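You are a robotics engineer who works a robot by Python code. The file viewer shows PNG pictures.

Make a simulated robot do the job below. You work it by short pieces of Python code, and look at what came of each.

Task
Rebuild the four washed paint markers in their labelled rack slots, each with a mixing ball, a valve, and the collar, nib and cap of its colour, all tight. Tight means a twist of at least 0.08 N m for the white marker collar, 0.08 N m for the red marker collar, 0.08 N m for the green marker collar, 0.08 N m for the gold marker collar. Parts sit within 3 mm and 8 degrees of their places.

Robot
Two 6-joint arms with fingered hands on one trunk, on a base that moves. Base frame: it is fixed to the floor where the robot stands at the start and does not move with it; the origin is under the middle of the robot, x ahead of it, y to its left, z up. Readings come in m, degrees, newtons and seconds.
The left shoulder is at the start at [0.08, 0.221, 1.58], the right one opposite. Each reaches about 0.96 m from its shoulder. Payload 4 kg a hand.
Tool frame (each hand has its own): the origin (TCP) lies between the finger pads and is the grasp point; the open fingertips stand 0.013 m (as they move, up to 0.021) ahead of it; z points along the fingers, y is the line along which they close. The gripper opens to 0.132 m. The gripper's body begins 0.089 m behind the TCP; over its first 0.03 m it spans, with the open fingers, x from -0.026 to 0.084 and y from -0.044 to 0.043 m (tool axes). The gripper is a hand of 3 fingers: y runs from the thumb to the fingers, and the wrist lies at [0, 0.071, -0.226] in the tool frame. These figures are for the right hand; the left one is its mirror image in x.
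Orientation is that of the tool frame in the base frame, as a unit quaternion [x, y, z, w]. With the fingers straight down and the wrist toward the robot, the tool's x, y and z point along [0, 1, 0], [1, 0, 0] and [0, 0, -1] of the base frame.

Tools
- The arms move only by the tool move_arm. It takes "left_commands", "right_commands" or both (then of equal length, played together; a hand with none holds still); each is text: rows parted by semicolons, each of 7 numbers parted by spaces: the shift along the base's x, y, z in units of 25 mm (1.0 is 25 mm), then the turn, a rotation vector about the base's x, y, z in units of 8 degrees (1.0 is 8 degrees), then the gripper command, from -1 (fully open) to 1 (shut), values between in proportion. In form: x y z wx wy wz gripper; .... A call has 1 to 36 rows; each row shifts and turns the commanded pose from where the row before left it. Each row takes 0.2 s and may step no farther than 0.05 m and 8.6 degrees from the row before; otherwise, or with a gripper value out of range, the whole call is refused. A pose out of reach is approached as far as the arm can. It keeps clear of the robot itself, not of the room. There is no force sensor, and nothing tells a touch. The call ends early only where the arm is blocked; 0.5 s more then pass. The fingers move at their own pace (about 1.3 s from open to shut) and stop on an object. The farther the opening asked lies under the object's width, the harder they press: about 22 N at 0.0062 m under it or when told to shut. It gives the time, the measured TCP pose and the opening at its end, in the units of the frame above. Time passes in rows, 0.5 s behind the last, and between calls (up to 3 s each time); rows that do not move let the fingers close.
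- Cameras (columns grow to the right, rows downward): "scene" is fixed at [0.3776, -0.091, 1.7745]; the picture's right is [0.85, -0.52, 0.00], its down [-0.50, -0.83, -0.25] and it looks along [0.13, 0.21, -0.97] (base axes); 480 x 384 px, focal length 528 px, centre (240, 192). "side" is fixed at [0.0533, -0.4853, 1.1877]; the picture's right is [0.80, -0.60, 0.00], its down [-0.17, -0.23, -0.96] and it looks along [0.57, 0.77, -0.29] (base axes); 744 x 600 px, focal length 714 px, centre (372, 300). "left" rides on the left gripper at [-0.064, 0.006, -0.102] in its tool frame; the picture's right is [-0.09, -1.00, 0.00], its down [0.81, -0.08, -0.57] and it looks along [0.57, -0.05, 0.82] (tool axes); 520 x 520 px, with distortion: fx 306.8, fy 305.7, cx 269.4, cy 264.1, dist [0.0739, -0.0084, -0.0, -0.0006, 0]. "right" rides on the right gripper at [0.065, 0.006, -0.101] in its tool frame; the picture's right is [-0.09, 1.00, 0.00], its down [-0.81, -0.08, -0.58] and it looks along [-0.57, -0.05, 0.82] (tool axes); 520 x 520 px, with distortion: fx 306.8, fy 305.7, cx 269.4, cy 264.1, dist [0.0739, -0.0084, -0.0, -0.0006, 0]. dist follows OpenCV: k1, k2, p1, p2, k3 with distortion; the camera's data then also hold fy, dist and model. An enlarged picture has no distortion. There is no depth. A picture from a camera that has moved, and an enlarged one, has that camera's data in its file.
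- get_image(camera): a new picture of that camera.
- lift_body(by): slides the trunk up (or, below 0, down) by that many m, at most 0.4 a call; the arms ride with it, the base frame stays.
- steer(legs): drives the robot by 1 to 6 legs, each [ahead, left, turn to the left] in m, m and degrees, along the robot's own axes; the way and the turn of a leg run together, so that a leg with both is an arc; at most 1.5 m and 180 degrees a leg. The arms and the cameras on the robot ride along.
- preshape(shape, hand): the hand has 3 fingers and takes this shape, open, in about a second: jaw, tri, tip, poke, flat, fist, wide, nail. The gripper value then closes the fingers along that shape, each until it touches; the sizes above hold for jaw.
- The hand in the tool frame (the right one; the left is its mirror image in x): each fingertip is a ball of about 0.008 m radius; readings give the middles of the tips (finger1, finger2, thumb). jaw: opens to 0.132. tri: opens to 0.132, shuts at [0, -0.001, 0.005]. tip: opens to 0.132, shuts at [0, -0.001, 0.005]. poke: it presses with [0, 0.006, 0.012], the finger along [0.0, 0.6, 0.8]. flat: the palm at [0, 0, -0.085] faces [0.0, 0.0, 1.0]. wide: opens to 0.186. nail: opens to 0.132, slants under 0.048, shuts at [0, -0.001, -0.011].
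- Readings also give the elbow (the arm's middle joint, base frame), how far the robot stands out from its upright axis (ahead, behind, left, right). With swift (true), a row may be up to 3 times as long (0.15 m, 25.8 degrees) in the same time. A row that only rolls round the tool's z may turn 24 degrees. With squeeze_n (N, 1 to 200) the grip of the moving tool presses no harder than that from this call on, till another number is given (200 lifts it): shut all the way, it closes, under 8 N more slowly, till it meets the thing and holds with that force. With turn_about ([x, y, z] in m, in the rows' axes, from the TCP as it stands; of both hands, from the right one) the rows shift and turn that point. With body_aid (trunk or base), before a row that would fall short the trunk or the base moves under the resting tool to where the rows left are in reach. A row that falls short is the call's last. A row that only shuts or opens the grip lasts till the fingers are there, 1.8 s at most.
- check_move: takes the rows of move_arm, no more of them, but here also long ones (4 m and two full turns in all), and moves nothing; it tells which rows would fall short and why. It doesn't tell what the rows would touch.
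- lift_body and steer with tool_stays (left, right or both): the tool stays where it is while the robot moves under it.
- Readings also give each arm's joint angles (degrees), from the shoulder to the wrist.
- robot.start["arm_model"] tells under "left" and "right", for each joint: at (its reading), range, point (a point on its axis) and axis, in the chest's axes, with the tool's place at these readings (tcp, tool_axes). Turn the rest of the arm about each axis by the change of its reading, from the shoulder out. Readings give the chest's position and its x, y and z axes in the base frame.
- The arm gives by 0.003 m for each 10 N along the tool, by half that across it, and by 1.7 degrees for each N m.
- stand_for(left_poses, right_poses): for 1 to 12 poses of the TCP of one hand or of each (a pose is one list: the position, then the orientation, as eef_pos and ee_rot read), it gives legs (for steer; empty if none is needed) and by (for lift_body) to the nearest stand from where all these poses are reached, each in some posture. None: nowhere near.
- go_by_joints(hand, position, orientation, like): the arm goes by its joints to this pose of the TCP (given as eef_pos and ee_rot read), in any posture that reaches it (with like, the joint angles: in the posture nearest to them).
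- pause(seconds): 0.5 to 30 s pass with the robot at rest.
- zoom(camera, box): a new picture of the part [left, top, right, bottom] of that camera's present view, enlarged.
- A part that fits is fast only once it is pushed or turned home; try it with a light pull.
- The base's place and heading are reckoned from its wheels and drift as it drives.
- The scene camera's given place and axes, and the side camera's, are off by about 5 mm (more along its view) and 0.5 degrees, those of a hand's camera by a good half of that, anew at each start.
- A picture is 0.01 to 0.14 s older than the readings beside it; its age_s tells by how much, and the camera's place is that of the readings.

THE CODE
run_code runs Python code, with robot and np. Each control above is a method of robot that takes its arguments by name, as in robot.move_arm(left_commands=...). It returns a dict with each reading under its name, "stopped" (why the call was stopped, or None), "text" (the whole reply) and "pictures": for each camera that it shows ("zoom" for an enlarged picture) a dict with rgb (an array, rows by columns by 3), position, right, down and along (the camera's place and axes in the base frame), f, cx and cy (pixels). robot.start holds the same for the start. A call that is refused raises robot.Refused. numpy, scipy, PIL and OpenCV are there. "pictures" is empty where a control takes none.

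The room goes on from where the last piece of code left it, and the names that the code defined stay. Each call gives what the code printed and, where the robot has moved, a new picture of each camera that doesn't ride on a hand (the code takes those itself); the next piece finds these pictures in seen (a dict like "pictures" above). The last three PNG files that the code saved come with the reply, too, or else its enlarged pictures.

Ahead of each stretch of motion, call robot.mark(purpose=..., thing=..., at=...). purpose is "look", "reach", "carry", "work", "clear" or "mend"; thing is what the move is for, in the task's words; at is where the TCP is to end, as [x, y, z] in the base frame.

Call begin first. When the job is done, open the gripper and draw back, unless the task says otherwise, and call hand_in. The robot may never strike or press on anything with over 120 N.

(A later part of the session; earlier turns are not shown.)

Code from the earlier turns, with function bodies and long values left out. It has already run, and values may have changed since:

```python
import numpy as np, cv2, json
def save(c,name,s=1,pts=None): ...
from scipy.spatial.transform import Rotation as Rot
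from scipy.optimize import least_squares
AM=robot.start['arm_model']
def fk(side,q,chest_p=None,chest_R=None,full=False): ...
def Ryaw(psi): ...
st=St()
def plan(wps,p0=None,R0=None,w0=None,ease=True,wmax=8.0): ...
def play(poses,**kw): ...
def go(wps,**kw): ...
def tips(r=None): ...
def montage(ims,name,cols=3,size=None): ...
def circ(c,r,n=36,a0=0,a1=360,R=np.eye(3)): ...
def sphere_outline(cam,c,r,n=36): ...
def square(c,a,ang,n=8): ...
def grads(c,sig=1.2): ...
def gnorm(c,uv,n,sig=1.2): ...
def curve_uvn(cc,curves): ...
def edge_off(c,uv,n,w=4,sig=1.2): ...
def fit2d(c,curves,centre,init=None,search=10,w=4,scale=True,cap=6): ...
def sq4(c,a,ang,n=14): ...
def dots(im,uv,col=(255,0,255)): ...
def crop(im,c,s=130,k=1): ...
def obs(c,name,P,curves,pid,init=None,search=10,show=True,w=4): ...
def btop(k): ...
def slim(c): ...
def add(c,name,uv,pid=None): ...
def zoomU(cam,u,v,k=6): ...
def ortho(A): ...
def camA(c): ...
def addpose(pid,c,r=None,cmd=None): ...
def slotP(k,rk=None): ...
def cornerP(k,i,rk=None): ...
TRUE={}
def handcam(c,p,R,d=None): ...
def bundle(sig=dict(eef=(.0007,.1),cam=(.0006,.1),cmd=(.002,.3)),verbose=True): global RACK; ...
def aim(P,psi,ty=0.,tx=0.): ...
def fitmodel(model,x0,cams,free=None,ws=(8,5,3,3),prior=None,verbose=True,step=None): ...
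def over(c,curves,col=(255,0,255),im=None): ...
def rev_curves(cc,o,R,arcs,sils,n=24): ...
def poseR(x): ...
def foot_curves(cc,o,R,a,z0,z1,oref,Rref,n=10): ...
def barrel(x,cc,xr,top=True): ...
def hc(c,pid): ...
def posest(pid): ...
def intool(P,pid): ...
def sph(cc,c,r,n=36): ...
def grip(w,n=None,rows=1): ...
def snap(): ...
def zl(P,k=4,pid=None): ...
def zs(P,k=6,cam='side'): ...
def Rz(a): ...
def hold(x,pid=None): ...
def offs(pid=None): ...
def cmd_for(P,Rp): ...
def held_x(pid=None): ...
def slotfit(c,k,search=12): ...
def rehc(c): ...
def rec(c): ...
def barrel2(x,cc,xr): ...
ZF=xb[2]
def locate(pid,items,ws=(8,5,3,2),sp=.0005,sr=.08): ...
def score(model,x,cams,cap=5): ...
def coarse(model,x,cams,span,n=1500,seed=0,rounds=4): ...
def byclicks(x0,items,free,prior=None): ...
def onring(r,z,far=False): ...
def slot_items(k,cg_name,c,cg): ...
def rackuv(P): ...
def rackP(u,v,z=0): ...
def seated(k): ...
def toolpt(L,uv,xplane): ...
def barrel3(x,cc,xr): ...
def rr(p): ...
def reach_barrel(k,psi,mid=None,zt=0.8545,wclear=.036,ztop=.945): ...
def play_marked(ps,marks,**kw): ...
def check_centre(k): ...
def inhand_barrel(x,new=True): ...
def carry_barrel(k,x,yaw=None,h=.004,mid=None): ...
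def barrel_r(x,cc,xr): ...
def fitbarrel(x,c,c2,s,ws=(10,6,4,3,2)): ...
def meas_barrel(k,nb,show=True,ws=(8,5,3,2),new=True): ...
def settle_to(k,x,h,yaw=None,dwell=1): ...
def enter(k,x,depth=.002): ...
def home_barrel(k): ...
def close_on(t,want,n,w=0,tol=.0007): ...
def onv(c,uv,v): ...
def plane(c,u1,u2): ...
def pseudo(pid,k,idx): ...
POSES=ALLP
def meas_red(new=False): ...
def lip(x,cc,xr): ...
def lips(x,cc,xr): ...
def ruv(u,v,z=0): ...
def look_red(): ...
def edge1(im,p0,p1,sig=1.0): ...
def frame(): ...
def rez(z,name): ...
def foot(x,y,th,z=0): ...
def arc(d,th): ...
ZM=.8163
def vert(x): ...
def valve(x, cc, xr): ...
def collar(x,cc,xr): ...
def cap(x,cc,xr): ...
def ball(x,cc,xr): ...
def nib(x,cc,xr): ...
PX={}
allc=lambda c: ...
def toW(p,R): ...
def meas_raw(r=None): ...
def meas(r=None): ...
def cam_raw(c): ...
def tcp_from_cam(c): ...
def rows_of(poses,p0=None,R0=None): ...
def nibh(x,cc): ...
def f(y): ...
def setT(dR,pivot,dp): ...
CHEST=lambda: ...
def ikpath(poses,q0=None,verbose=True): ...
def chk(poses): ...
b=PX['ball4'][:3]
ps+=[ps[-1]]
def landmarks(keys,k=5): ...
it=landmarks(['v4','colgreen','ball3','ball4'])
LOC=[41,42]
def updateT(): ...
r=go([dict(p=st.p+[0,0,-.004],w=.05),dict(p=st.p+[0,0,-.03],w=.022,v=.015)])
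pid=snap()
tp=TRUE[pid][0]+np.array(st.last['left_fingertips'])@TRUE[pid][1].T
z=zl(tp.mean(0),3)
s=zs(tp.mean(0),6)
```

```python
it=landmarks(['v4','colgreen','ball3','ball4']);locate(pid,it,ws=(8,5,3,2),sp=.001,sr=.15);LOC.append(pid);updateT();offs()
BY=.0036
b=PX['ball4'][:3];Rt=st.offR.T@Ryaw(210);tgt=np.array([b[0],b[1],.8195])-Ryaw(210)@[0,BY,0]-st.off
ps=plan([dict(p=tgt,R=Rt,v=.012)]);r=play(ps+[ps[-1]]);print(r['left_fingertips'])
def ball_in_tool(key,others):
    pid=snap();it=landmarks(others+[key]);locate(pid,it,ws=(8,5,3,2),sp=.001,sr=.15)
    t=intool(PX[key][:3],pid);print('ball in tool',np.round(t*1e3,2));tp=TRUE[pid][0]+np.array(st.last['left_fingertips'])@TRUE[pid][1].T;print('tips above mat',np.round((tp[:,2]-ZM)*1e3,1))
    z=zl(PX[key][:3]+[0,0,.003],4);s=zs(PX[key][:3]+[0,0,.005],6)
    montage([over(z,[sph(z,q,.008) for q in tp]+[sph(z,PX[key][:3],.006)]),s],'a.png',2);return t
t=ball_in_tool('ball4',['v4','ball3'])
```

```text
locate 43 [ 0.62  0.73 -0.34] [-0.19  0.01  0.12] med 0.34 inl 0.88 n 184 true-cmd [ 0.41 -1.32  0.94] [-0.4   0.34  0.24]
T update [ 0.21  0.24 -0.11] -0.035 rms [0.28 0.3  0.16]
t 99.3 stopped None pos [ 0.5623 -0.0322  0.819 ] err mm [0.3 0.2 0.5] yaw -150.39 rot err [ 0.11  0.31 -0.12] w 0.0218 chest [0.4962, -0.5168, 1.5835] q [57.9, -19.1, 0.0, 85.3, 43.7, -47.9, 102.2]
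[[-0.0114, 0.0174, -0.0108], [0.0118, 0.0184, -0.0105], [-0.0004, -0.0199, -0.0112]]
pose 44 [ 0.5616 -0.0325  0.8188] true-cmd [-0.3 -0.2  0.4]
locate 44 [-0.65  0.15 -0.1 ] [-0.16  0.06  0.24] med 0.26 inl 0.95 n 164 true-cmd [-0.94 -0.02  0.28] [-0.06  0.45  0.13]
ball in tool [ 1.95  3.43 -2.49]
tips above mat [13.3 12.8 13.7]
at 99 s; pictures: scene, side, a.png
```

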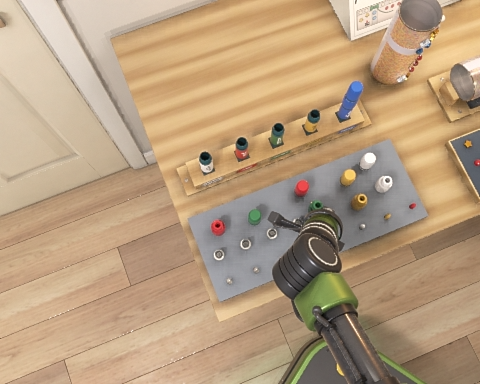

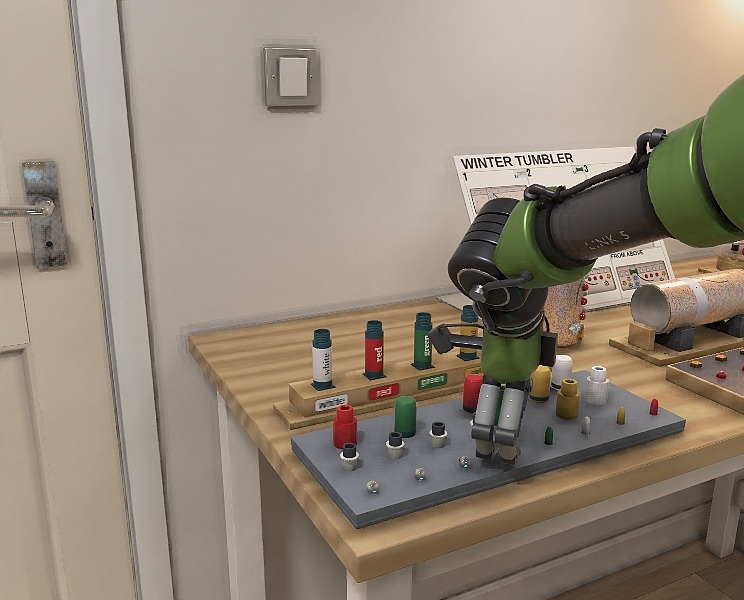

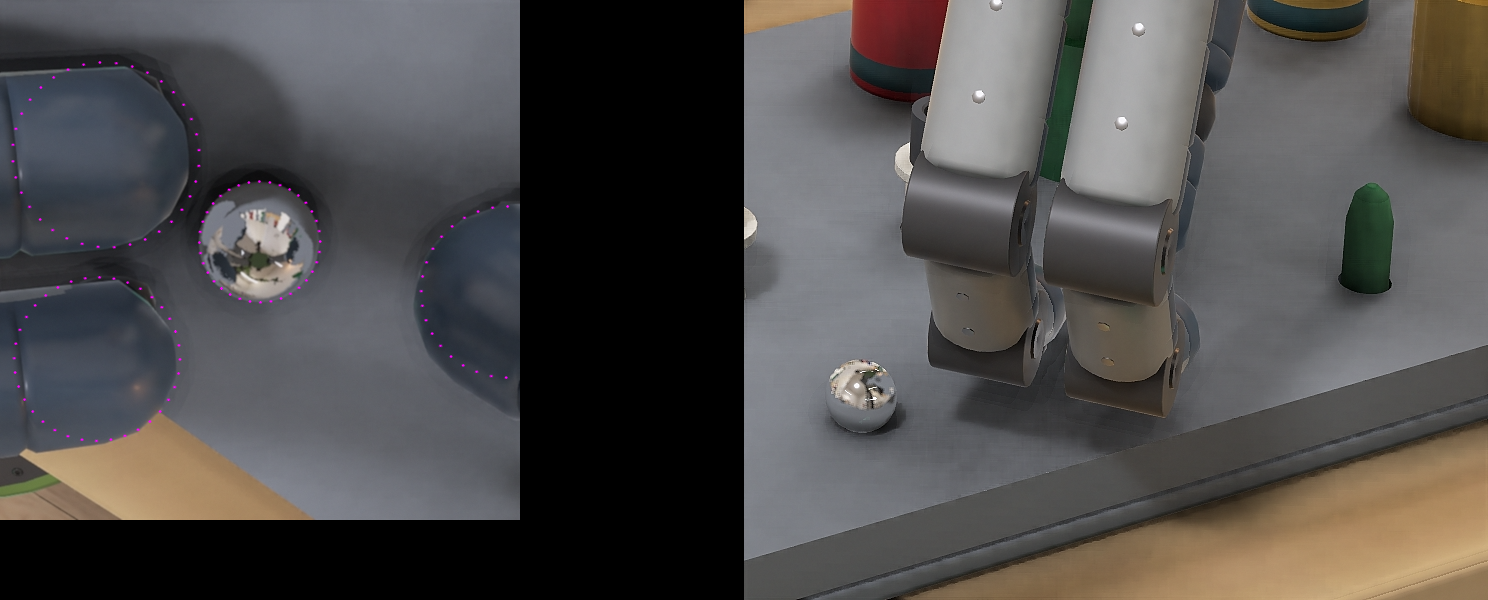

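```python
LOC.append(st.pid)
d=TRUE[st.pid][1]@np.array([t[0]-.0002,t[1]-BY,0]);d[2]=0;p=st.p+d
r=play([(p+[0,0,-.0008],st.R,st.w),(p+[0,0,-.0022],st.R,st.w),(p+[0,0,-.0037],st.R,st.w),(p+[0,0,-.0037],st.R,st.w)]);print(r['left_fingertips'])
t=ball_in_tool('ball4',['v4','ball3'])
```

```text
t 100.3 stopped None pos [ 0.5624 -0.0336  0.8164] err mm [-0.6  0.2  1.6] yaw -150.39 rot err [ 0.11  0.31 -0.12] w 0.0218 chest [0.4962, -0.5168, 1.5834] q [57.6, -19.0, 0.0, 84.6, 44.1, -47.2, 101.9]
[[-0.0114, 0.0174, -0.0108], [0.0118, 0.0184, -0.0105], [-0.0004, -0.0199, -0.0112]]
pose 45 [ 0.5621 -0.0334  0.8162] true-cmd [-0.8  0.3  1.4]
locate 45 [-0.04 -0.9  -0.76] [-0.09  0.03  0.23] med 0.28 inl 0.92 n 165 true-cmd [-0.88 -0.58  0.64] [-0.05  0.39  0.14]
ball in tool [-0.33  3.36 -5.81]
tips above mat [ 9.9  9.5 10.3]
at 100 s; pictures: scene, side, a.png
```

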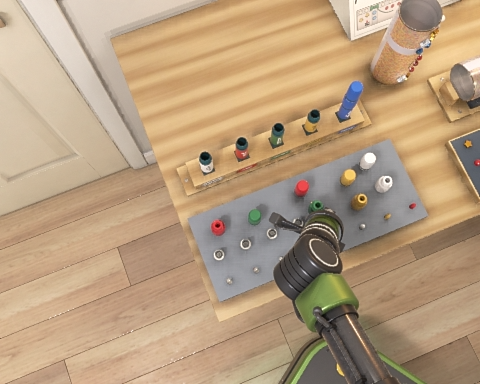

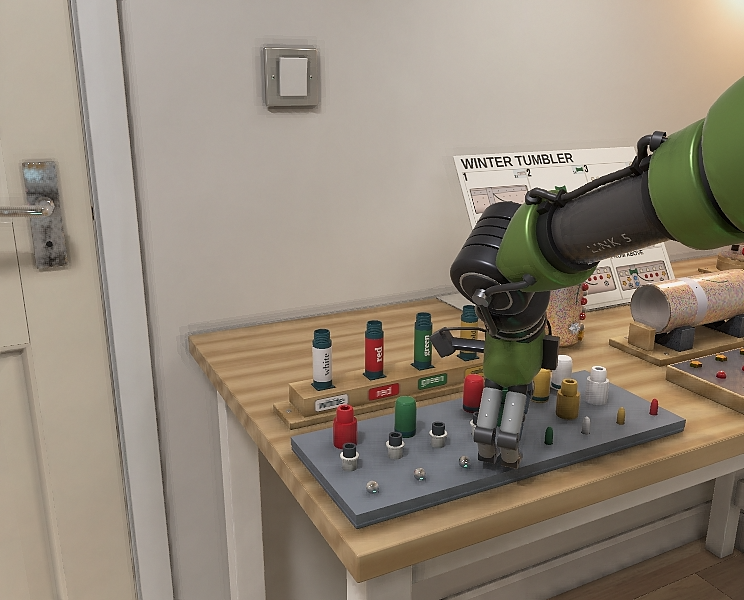

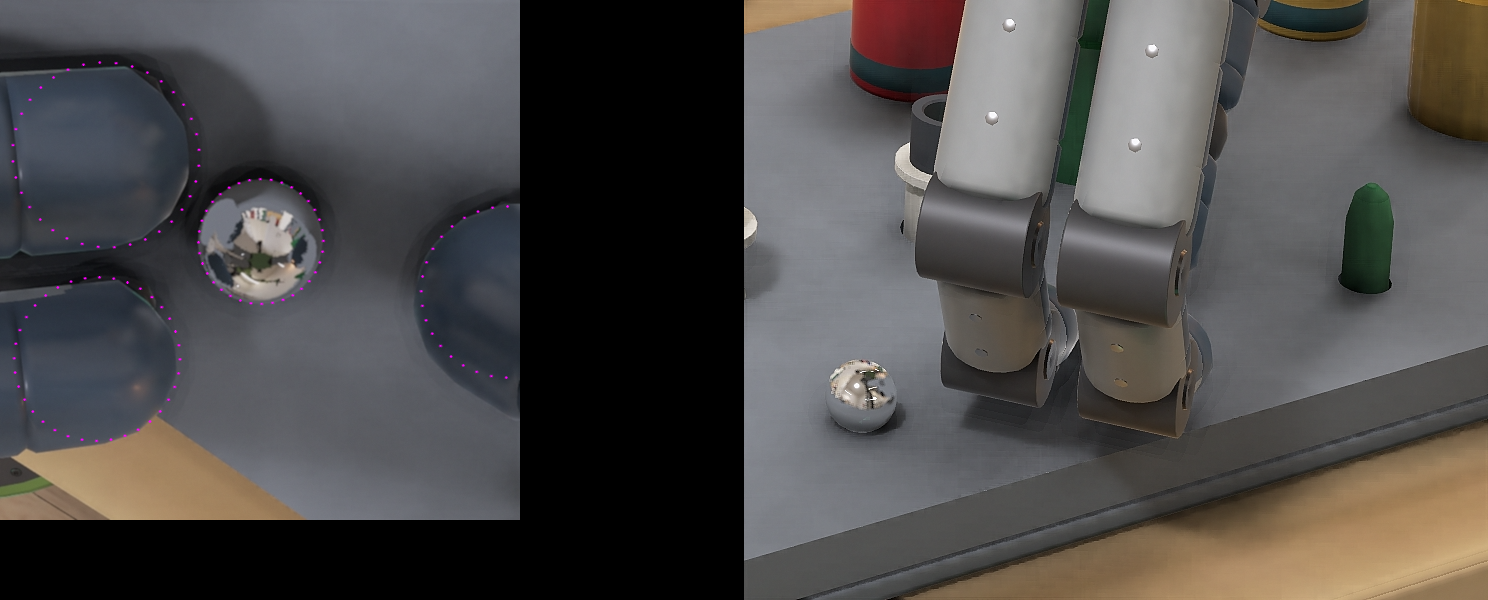

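```python
p=st.p+[0,0,-.0012]
r=play([(p,st.R,st.w),(p,st.R,0)],squeeze_n=4);print(r['left_fingertips'])
t=ball_in_tool('ball4',['v4','ball3'])
```

```text
t 101.7 stopped None pos [ 0.5623 -0.0336  0.8142] err mm [-0.7  0.2  0.6] yaw -150.39 rot err [ 0.11  0.31 -0.12] w 0.0003 chest [0.4962, -0.5168, 1.5834] q [57.5, -19.0, 0.0, 84.4, 44.1, -47.1, 101.9]
[[-0.0116, 0.0081, -0.0111], [0.0122, 0.0069, -0.0118], [0.0004, -0.0092, -0.0122]]
pose 46 [ 0.5622 -0.0334  0.8145] true-cmd [-0.7  0.3  0.9]
locate 46 [ 0.05 -1.07 -0.42] [-0.02  0.7   0.16] med 0.25 inl 0.93 n 153 true-cmd [-0.68 -0.72  0.52] [0.07 1.01 0.06]
ball in tool [-0.61  3.52 -7.1 ]
tips above mat [9.1 9.5 9.9]
at 102 s; pictures: scene, side, a.png
```

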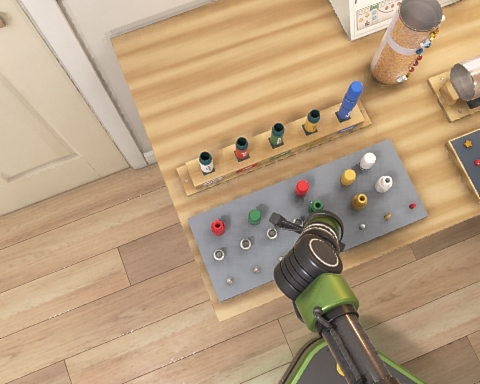

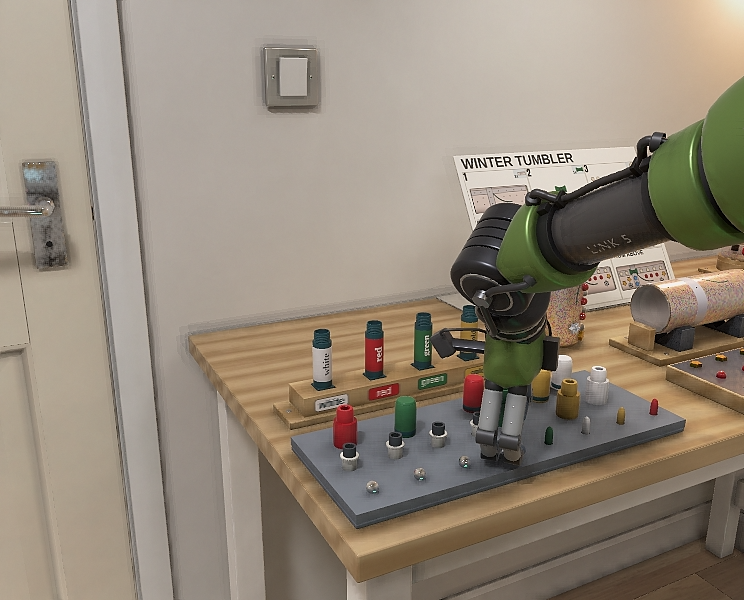

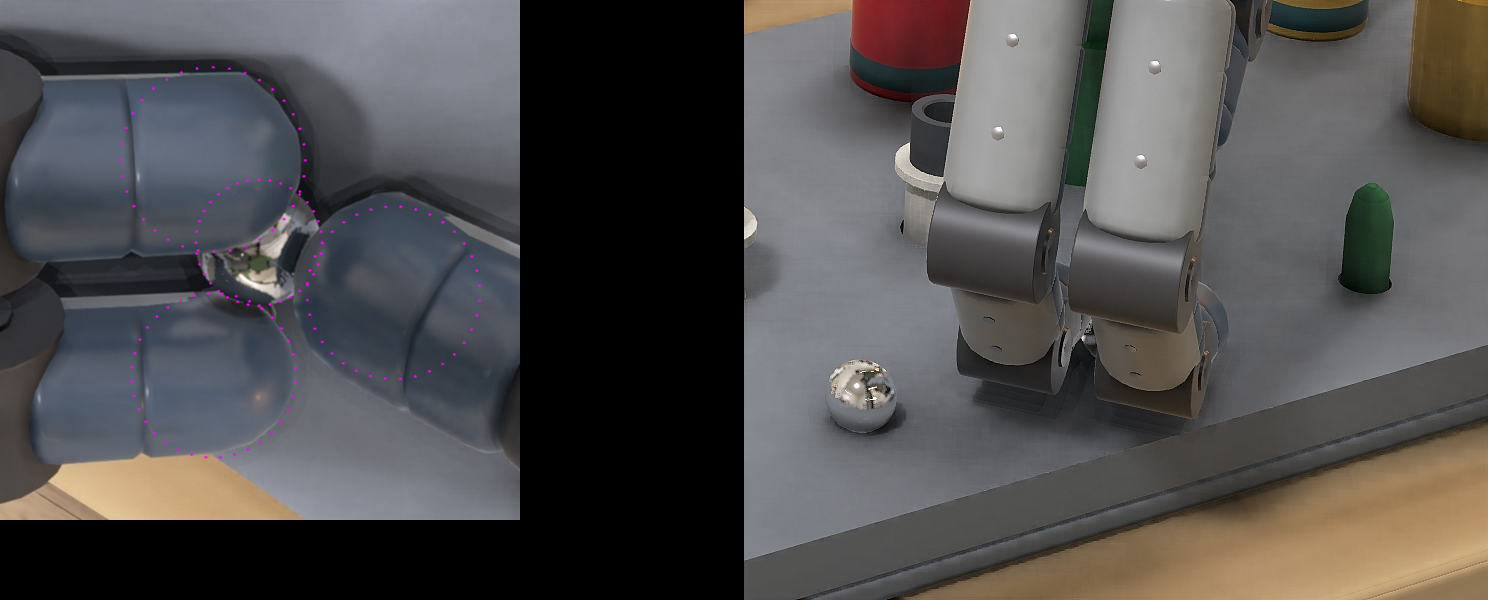

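```python
robot.mark(purpose='carry',thing='mixing ball',at=rr(slotP('gold')+[0,0,.075]))
p=st.p
r=play([(p+[0,0,.003],st.R,0),(p+[0,0,.008],st.R,0)]);print(r['left_fingertips'])
snap();z=zl(TRUE[st.pid][0]+TRUE[st.pid][1]@[-.0003,.0035,-.009],4);s=zs(PX['ball4'][:3]+[0,0,.005],6);montage([z,s],'a.png',2)
```

```text
t 103.5 stopped None pos [ 0.5645 -0.0344  0.822 ] err mm [ 1.5 -0.6  0.4] yaw -150.39 rot err [ 0.11  0.31 -0.12] w 0.0001 chest [0.4962, -0.5168, 1.5835] q [57.2, -19.6, 0.0, 86.3, 43.3, -47.8, 103.2]
[[-0.0119, 0.0049, -0.0119], [0.0119, 0.0043, -0.0106], [0.0001, -0.0061, -0.0128]]
pose 47 [ 0.5633 -0.0347  0.8221] true-cmd [ 0.4 -0.9  0.6]
at 104 s; pictures: scene, side, a.png
```

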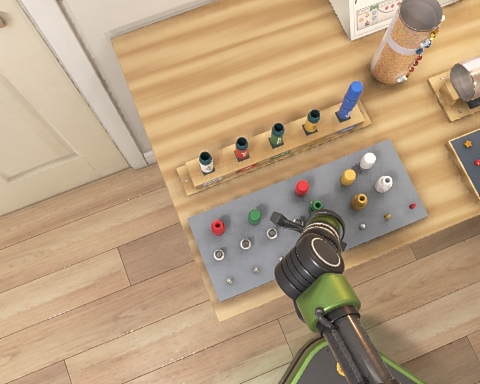

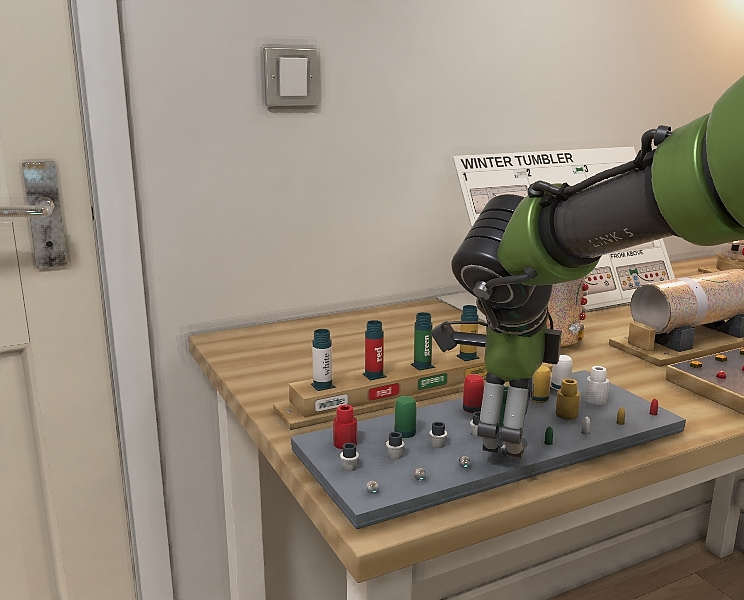

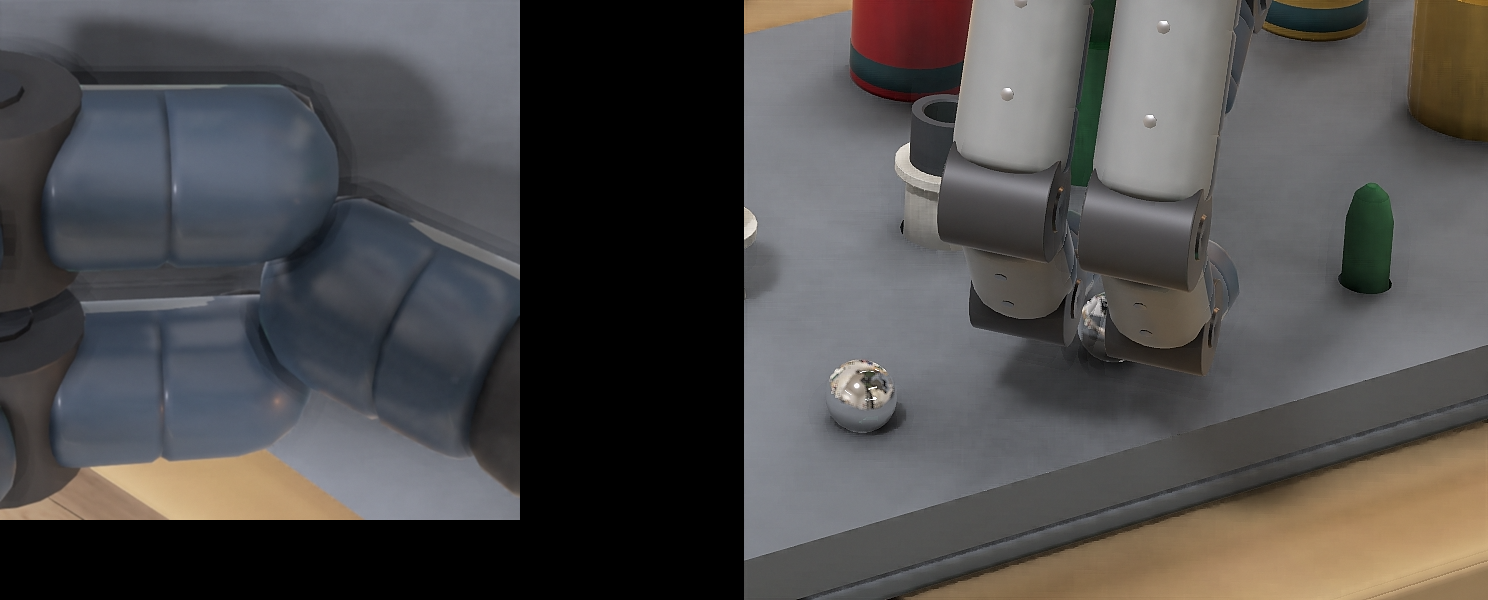

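```python
robot.mark(purpose='mend',thing='mixing ball',at=rr(st.p+[0,0,-.01]))
def track(a,b,box,sr=25):
    x0,y0,x1,y1=box;T=cv2.cvtColor(a['rgb'][y0:y1,x0:x1],cv2.COLOR_RGB2GRAY).astype(np.float32);X0,Y0=max(x0-sr,0),max(y0-sr,0)
    I=cv2.cvtColor(b['rgb'][Y0:y1+sr,X0:x1+sr],cv2.COLOR_RGB2GRAY).astype(np.float32);M=cv2.matchTemplate(I,T,cv2.TM_CCOEFF_NORMED);j,i=np.unravel_index(M.argmax(),M.shape)
    def sub(m,k): return k+(.5*(m[k-1]-m[k+1])/(m[k-1]-2*m[k]+m[k+1]) if 0<k<len(m)-1 else 0)
    return np.array([sub(M[j],i)+X0-x0,sub(M[:,i],j)+Y0-y0])
pz=st.p+[0,0,-.008]+st.R@np.array([-.0005,0,0]);pz[2]=st.p[2]-.008
r=play([(st.p,st.R,.021),(pz+[0,0,.003],st.R,.021),(pz,st.R,.021)]);print(r['left_fingertips'])
SB=[450,385,574,485];SH=[450,310,574,410]
def sidebox(b): return robot.zoom(camera='side',box=b)['pictures']['zoom']
a0,h0=sidebox(SB),sidebox(SH)
r=play([(pz+[0,0,-.0012],st.R,.021),(pz+[0,0,-.0022],st.R,.021)]);print(r['left_fingertips'])
a1,h1=sidebox(SB),sidebox(SH)
print('knuckle',track(a0,a1,(280,380,420,500))/5.5,'body',track(h0,h1,(230,150,450,420))/5.5)
montage([a0,a1],'b.png',2)
t=ball_in_tool('ball4',['v4','ball3'])
```

```text
t 105.2 stopped None pos [ 0.5637 -0.0349  0.8161] err mm [ 1.  -1.5  2.5] yaw -150.39 rot err [ 0.11  0.31 -0.12] w 0.0213 chest [0.4962, -0.5169, 1.5835] q [57.2, -19.0, 0.0, 84.4, 44.1, -46.9, 102.1]
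[[-0.0121, 0.0181, -0.011], [0.0118, 0.0187, -0.0101], [-0.0005, -0.0193, -0.0126]]
t 105.9 stopped None pos [ 0.565  -0.0333  0.8143] err mm [2.3 0.1 2.9] yaw -150.39 rot err [ 0.19  0.   -0.12] w 0.0212 chest [0.4965, -0.5177, 1.5833] q [57.3, -18.8, 0.0, 84.1, 44.5, -46.8, 101.7]
[[-0.0121, 0.0181, -0.011], [0.0118, 0.0187, -0.0101], [0.0003, -0.0184, -0.0125]]
knuckle [0.1453 0.3562] body [0.177 0.685]
pose 48 [ 0.5646 -0.0334  0.8139] true-cmd [ 1.9 -0.1  2.6]
locate 48 [-0.59 -0.61  0.19] [-0.07  0.16  0.18] med 0.34 inl 0.94 n 163 true-cmd [ 1.31 -0.66  2.74] [0.06 0.3  0.14]
ball in tool [-1.    5.2  -7.13]
tips above mat [ 8.8  7.7 10.4]
at 106 s; pictures: scene, side, b.png, a.png
```

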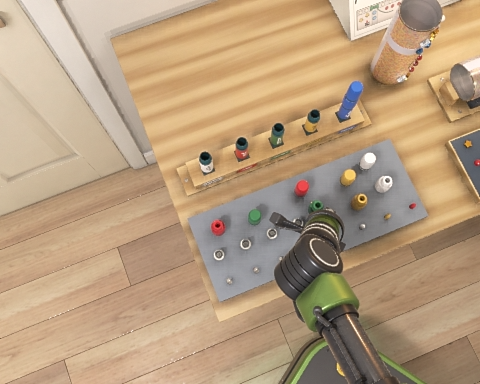

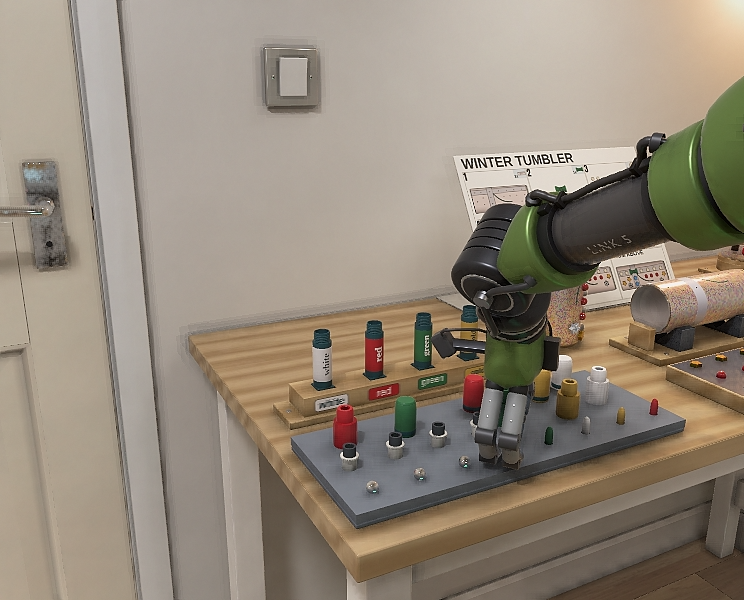

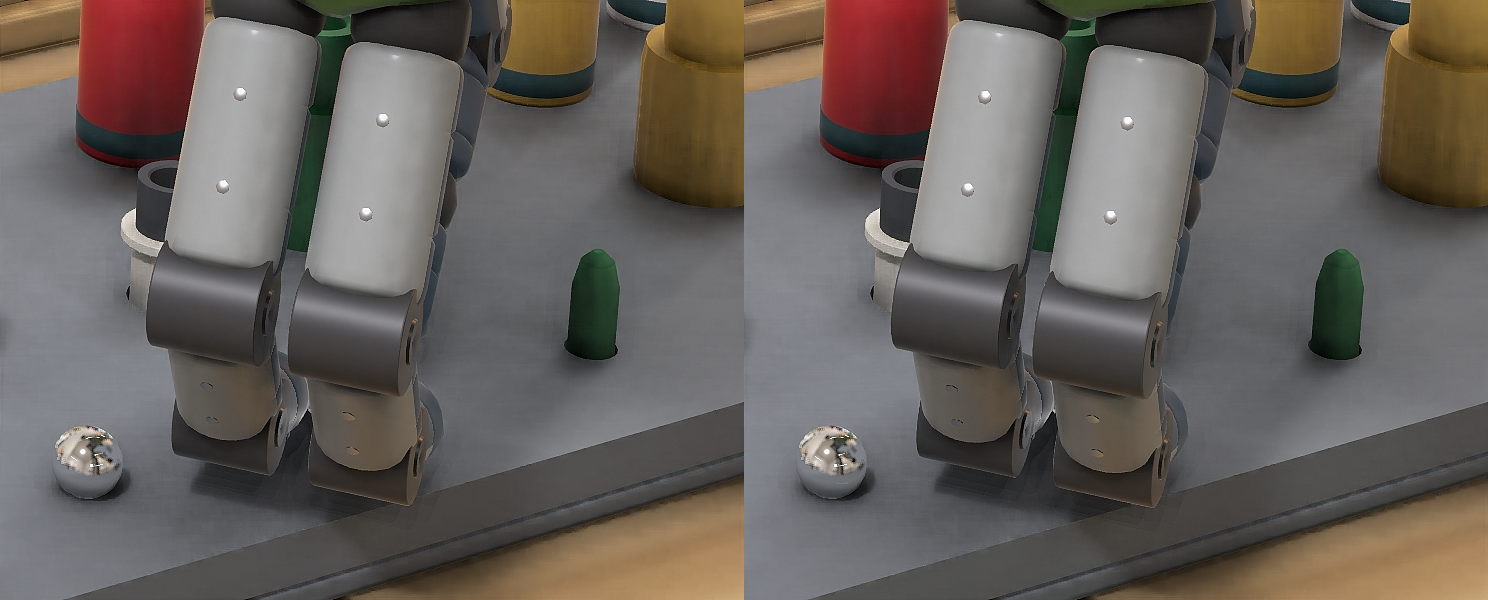

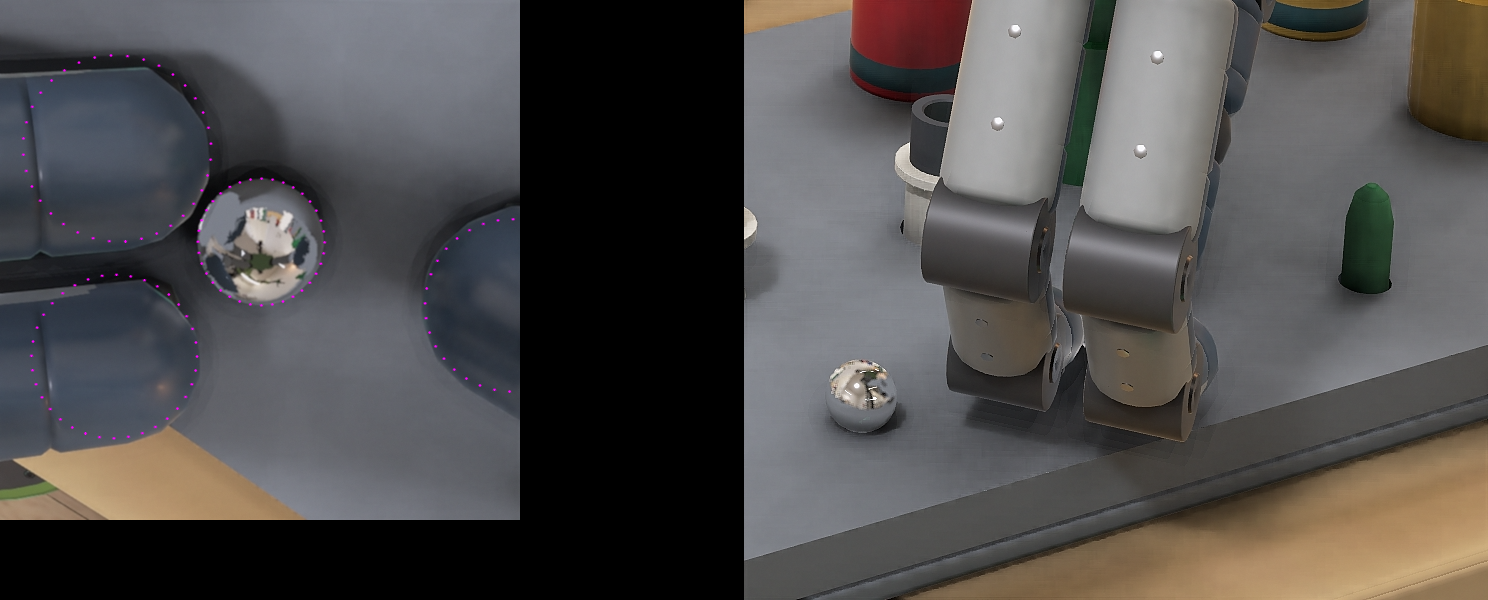

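```python
BP=np.array([-.00615,-.0002])
d=TRUE[st.pid][1]@np.array([t[0]-BP[0],t[1]-BP[1],0]);d[2]=0;p=st.p+d
p0=st.p.copy()
r=play([(p0+[0,0,.0045],st.R,st.w),(p+[0,0,.0055],st.R,st.w),(p+[0,0,.0042],st.R,st.w),(p+[0,0,.0032],st.R,st.w),(p+[0,0,.0032],st.R,st.w)]);print(r['left_fingertips'])
t=ball_in_tool('ball4',['v4','ball3'])
```

```text
t 107.1 stopped None pos [ 0.5614 -0.0412  0.814 ] err mm [ 0.8 -0.7 -0.6] yaw -150.39 rot err [ 0.01  0.37 -0.12] w 0.0208 chest [0.4965, -0.5166, 1.583] q [57.4, -20.0, 0.0, 85.2, 44.3, -46.8, 101.7]
[[-0.0121, 0.0181, -0.011], [0.0118, 0.0187, -0.0101], [0.0003, -0.0184, -0.0125]]
pose 49 [ 0.5615 -0.0414  0.8149] true-cmd [ 0.9 -0.9  0.3]
locate 49 [ 0.26 -0.54  0.1 ] [-0.24  0.26  0.16] med 0.30 inl 0.92 n 168 true-cmd [ 1.17 -1.48  0.41] [-0.24  0.64  0.06]
ball in tool [-6.78 -0.67 -6.21]
tips above mat [ 9.8  8.8 11.1]
at 107 s; pictures: scene, side, a.png
```

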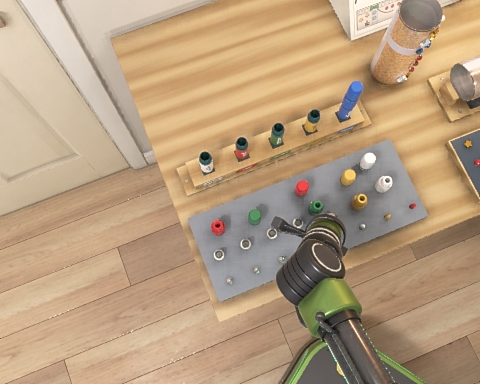

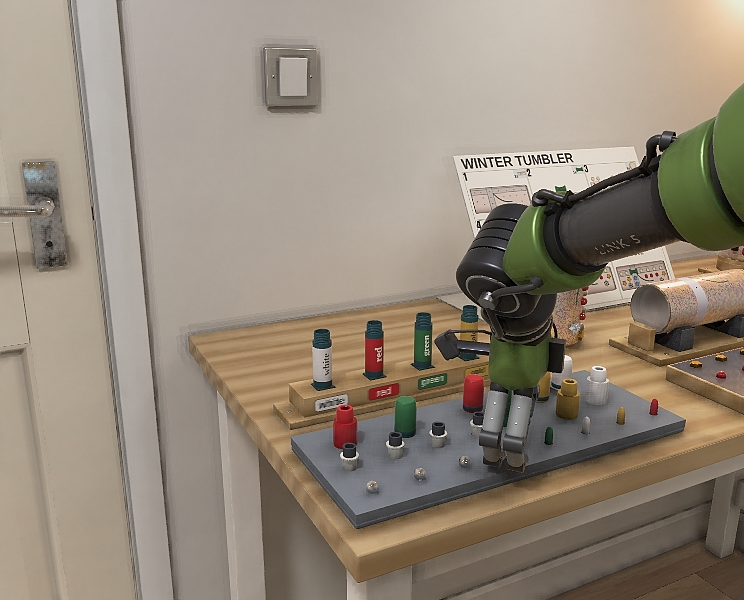

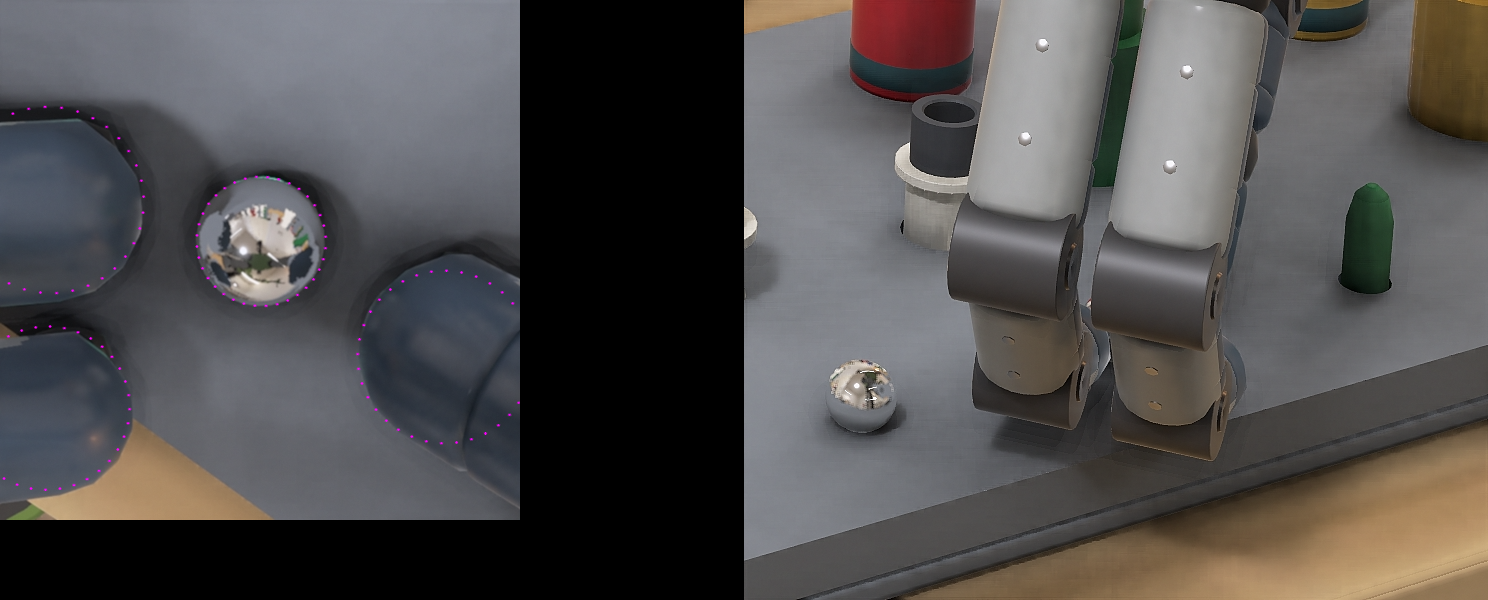

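```python
d=TRUE[st.pid][1]@np.array([-.001,-.0004,0]);d[2]=0;p=st.p+d
r=play([(p,st.R,st.w),(p+[0,0,-.0008],st.R,st.w),(p+[0,0,-.0017],st.R,st.w)])
LB=[200,190,330,320]
def lb(): return robot.zoom(camera='left',box=LB)['pictures']['zoom']
F=[lb()]
r=grip(0,3);print(r['left_fingertips']);F.append(lb())
r=robot.pause(seconds=.5);st.last=r;print(r['clock'],r['left_fingertips'],r['left_gripper_width']);F.append(lb())
montage(F,'a.png',3)
```

```text
t 107.9 stopped None pos [ 0.5627 -0.0402  0.8162] err mm [ 2.2 -0.8  3.3] yaw -150.39 rot err [ 0.27  0.36 -0.12] w 0.0214 chest [0.4966, -0.517, 1.583] q [57.6, -19.8, 0.0, 84.9, 44.5, -46.9, 101.4]
t 109.3 stopped None pos [ 0.5625 -0.0403  0.8147] err mm [ 2.  -0.9  1.8] yaw -150.24 rot err [0.11 0.31 0.04] w 0.0041 chest [0.4966, -0.5165, 1.5829] q [57.6, -19.7, 0.0, 84.8, 44.4, -46.8, 101.4]
[[-0.0125, 0.0095, -0.0108], [0.0119, 0.0068, -0.0121], [0.0003, -0.0106, -0.0133]]
109.8 [[-0.0125, 0.0095, -0.0108], [0.0119, 0.0068, -0.0121], [0.0003, -0.0106, -0.0133]] 0.0041
at 110 s; pictures: scene, side, a.png
```

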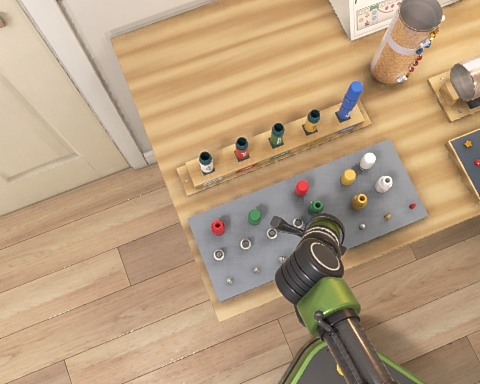

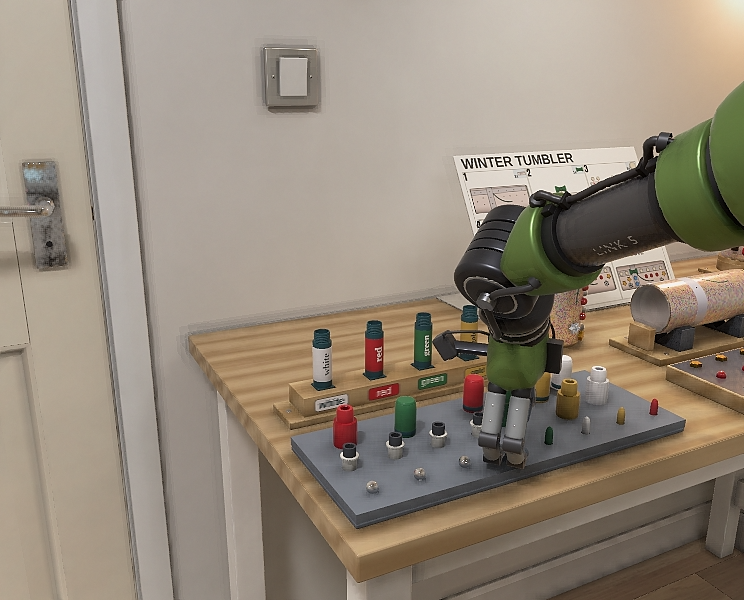

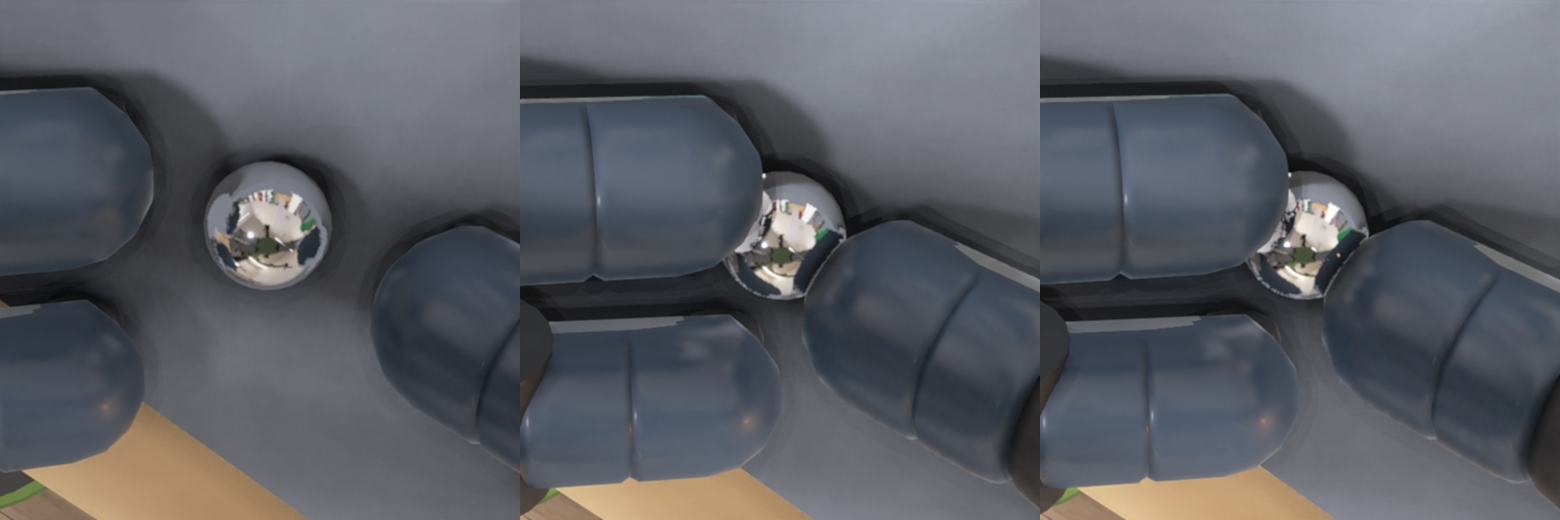

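```python
robot.mark(purpose='carry',thing='mixing ball',at=rr(slotP('gold')+[0,0,.075]))
p=st.p
r=play([(p+[0,0,.003],st.R,0),(p+[0,0,.007],st.R,0)]);print(r['left_fingertips']);F=[F[-1],lb()]
s=zs(PX['ball4'][:3]+[0,0,.005],6)
montage(F+[s['rgb'][40:560,100:620]],'a.png',3)
```

```text
t 110.7 stopped None pos [ 0.5605 -0.0391  0.8209] err mm [0.  0.3 1. ] yaw -150.39 rot err [ 0.11  0.31 -0.12] w 0.0036 chest [0.4965, -0.5167, 1.5829] q [57.7, -20.2, 0.0, 86.4, 43.7, -47.7, 102.3]
[[-0.0116, 0.01, -0.0095], [0.0119, 0.0068, -0.0121], [0.0003, -0.0106, -0.0133]]
at 111 s; pictures: scene, side, a.png
```

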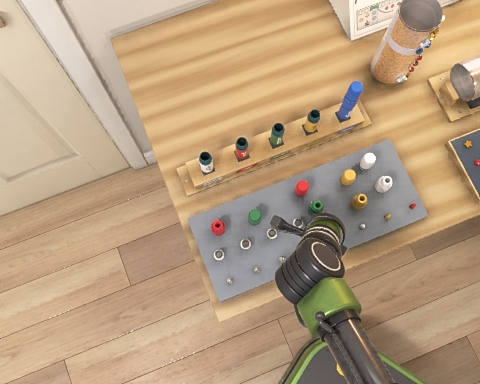

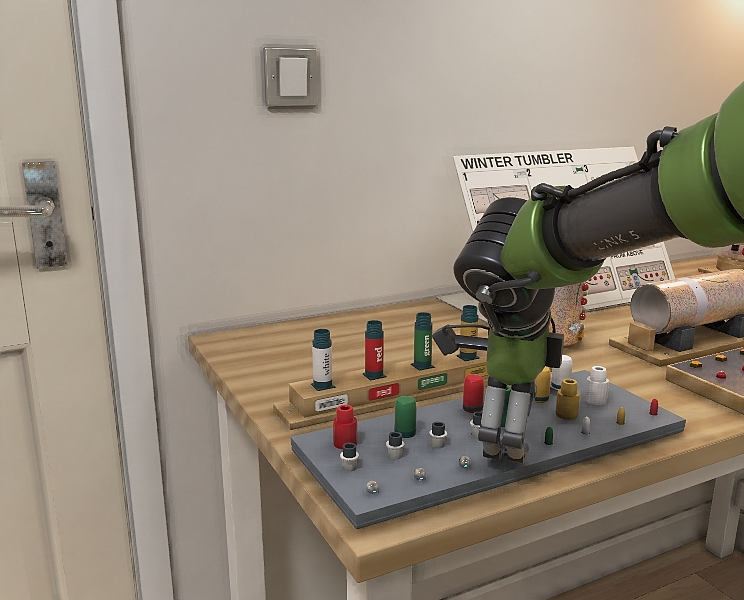

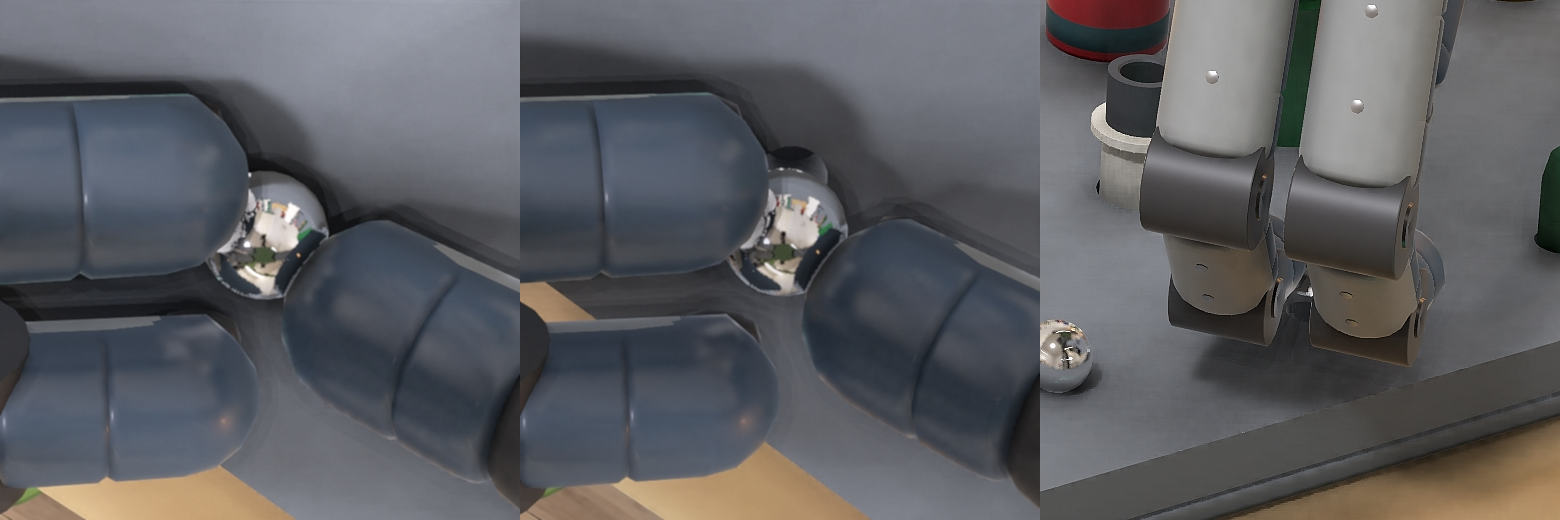

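```python
r=robot.pause(seconds=.5);st.last=r;f2=lb();cr=track(F[-1],f2,(245,175,300,235),12);print('creep px',cr)
ZT=ZF+.0938
def mouth(k): return np.r_[slotP(k)[:2],ZT]
BT=np.array([-.0062,-.0002,-.0066])
def carry_ball(k,psi):
    m=mouth(k);Rt=Ryaw(psi);tgt=m+[0,0,.008]-Rt@BT-st.off
    ps=plan([dict(p=st.p+[0,.004,.045],v=.016,r=.03),dict(p=tgt+ruv(-12,-35,16),R=st.offR.T@Rt,v=.035,r=.025),dict(p=tgt+[0,0,.008],v=.02,r=.006),dict(p=tgt,v=.008)]);return ps+[ps[-1]]
st.off=np.array([0,0,.0005]);ps=carry_ball('gold',220);ikpath(ps)
def over_mouth(k):
    snap();m=mouth(k);z=zl(m+[0,0,.004],4);s=zs(m,6)
    cv=lambda c:rev_curves(c,m,np.eye(3),[(.0079,0,'near',80),(.0115,-.0178,'near',60)],[])
    montage([over(z,cv(z)),over(s,cv(s))],'a.png',2);print('mouth in tool',np.round(intool(m,st.pid)*1e3,1))
if np.hypot(*cr)<2.5:
    r=play(ps);print(r['left_fingertips']);over_mouth('gold')
```

```text
creep px [ 0.1204 -0.131 ]
ik err 0.0000 min [ 42. -21.   0.  75.  23. -53. 104.] max [ 58.   7.   0.  96.  43. -47. 144.] dq [3. 4. 0. 4. 3. 2. 8.]
t 114.4 stopped None pos [0.6925 0.1495 0.9029] err mm [ 2.3 -1.1 -2.1] yaw -140.39 rot err [ 0.01  0.15 -0.12] w 0.0033 chest [0.4968, -0.516, 1.5825] q [42.2, 6.6, 0.0, 75.4, 23.7, -47.0, 142.1]
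[[-0.0116, 0.01, -0.0095], [0.0119, 0.0068, -0.0121], [0.0003, -0.0106, -0.0133]]
pose 50 [0.6922 0.1494 0.9031] true-cmd [ 2.  -1.2 -1.8]
mouth in tool [-8.4  0.6 -0.9]
at 114 s; pictures: scene, side, a.png
```

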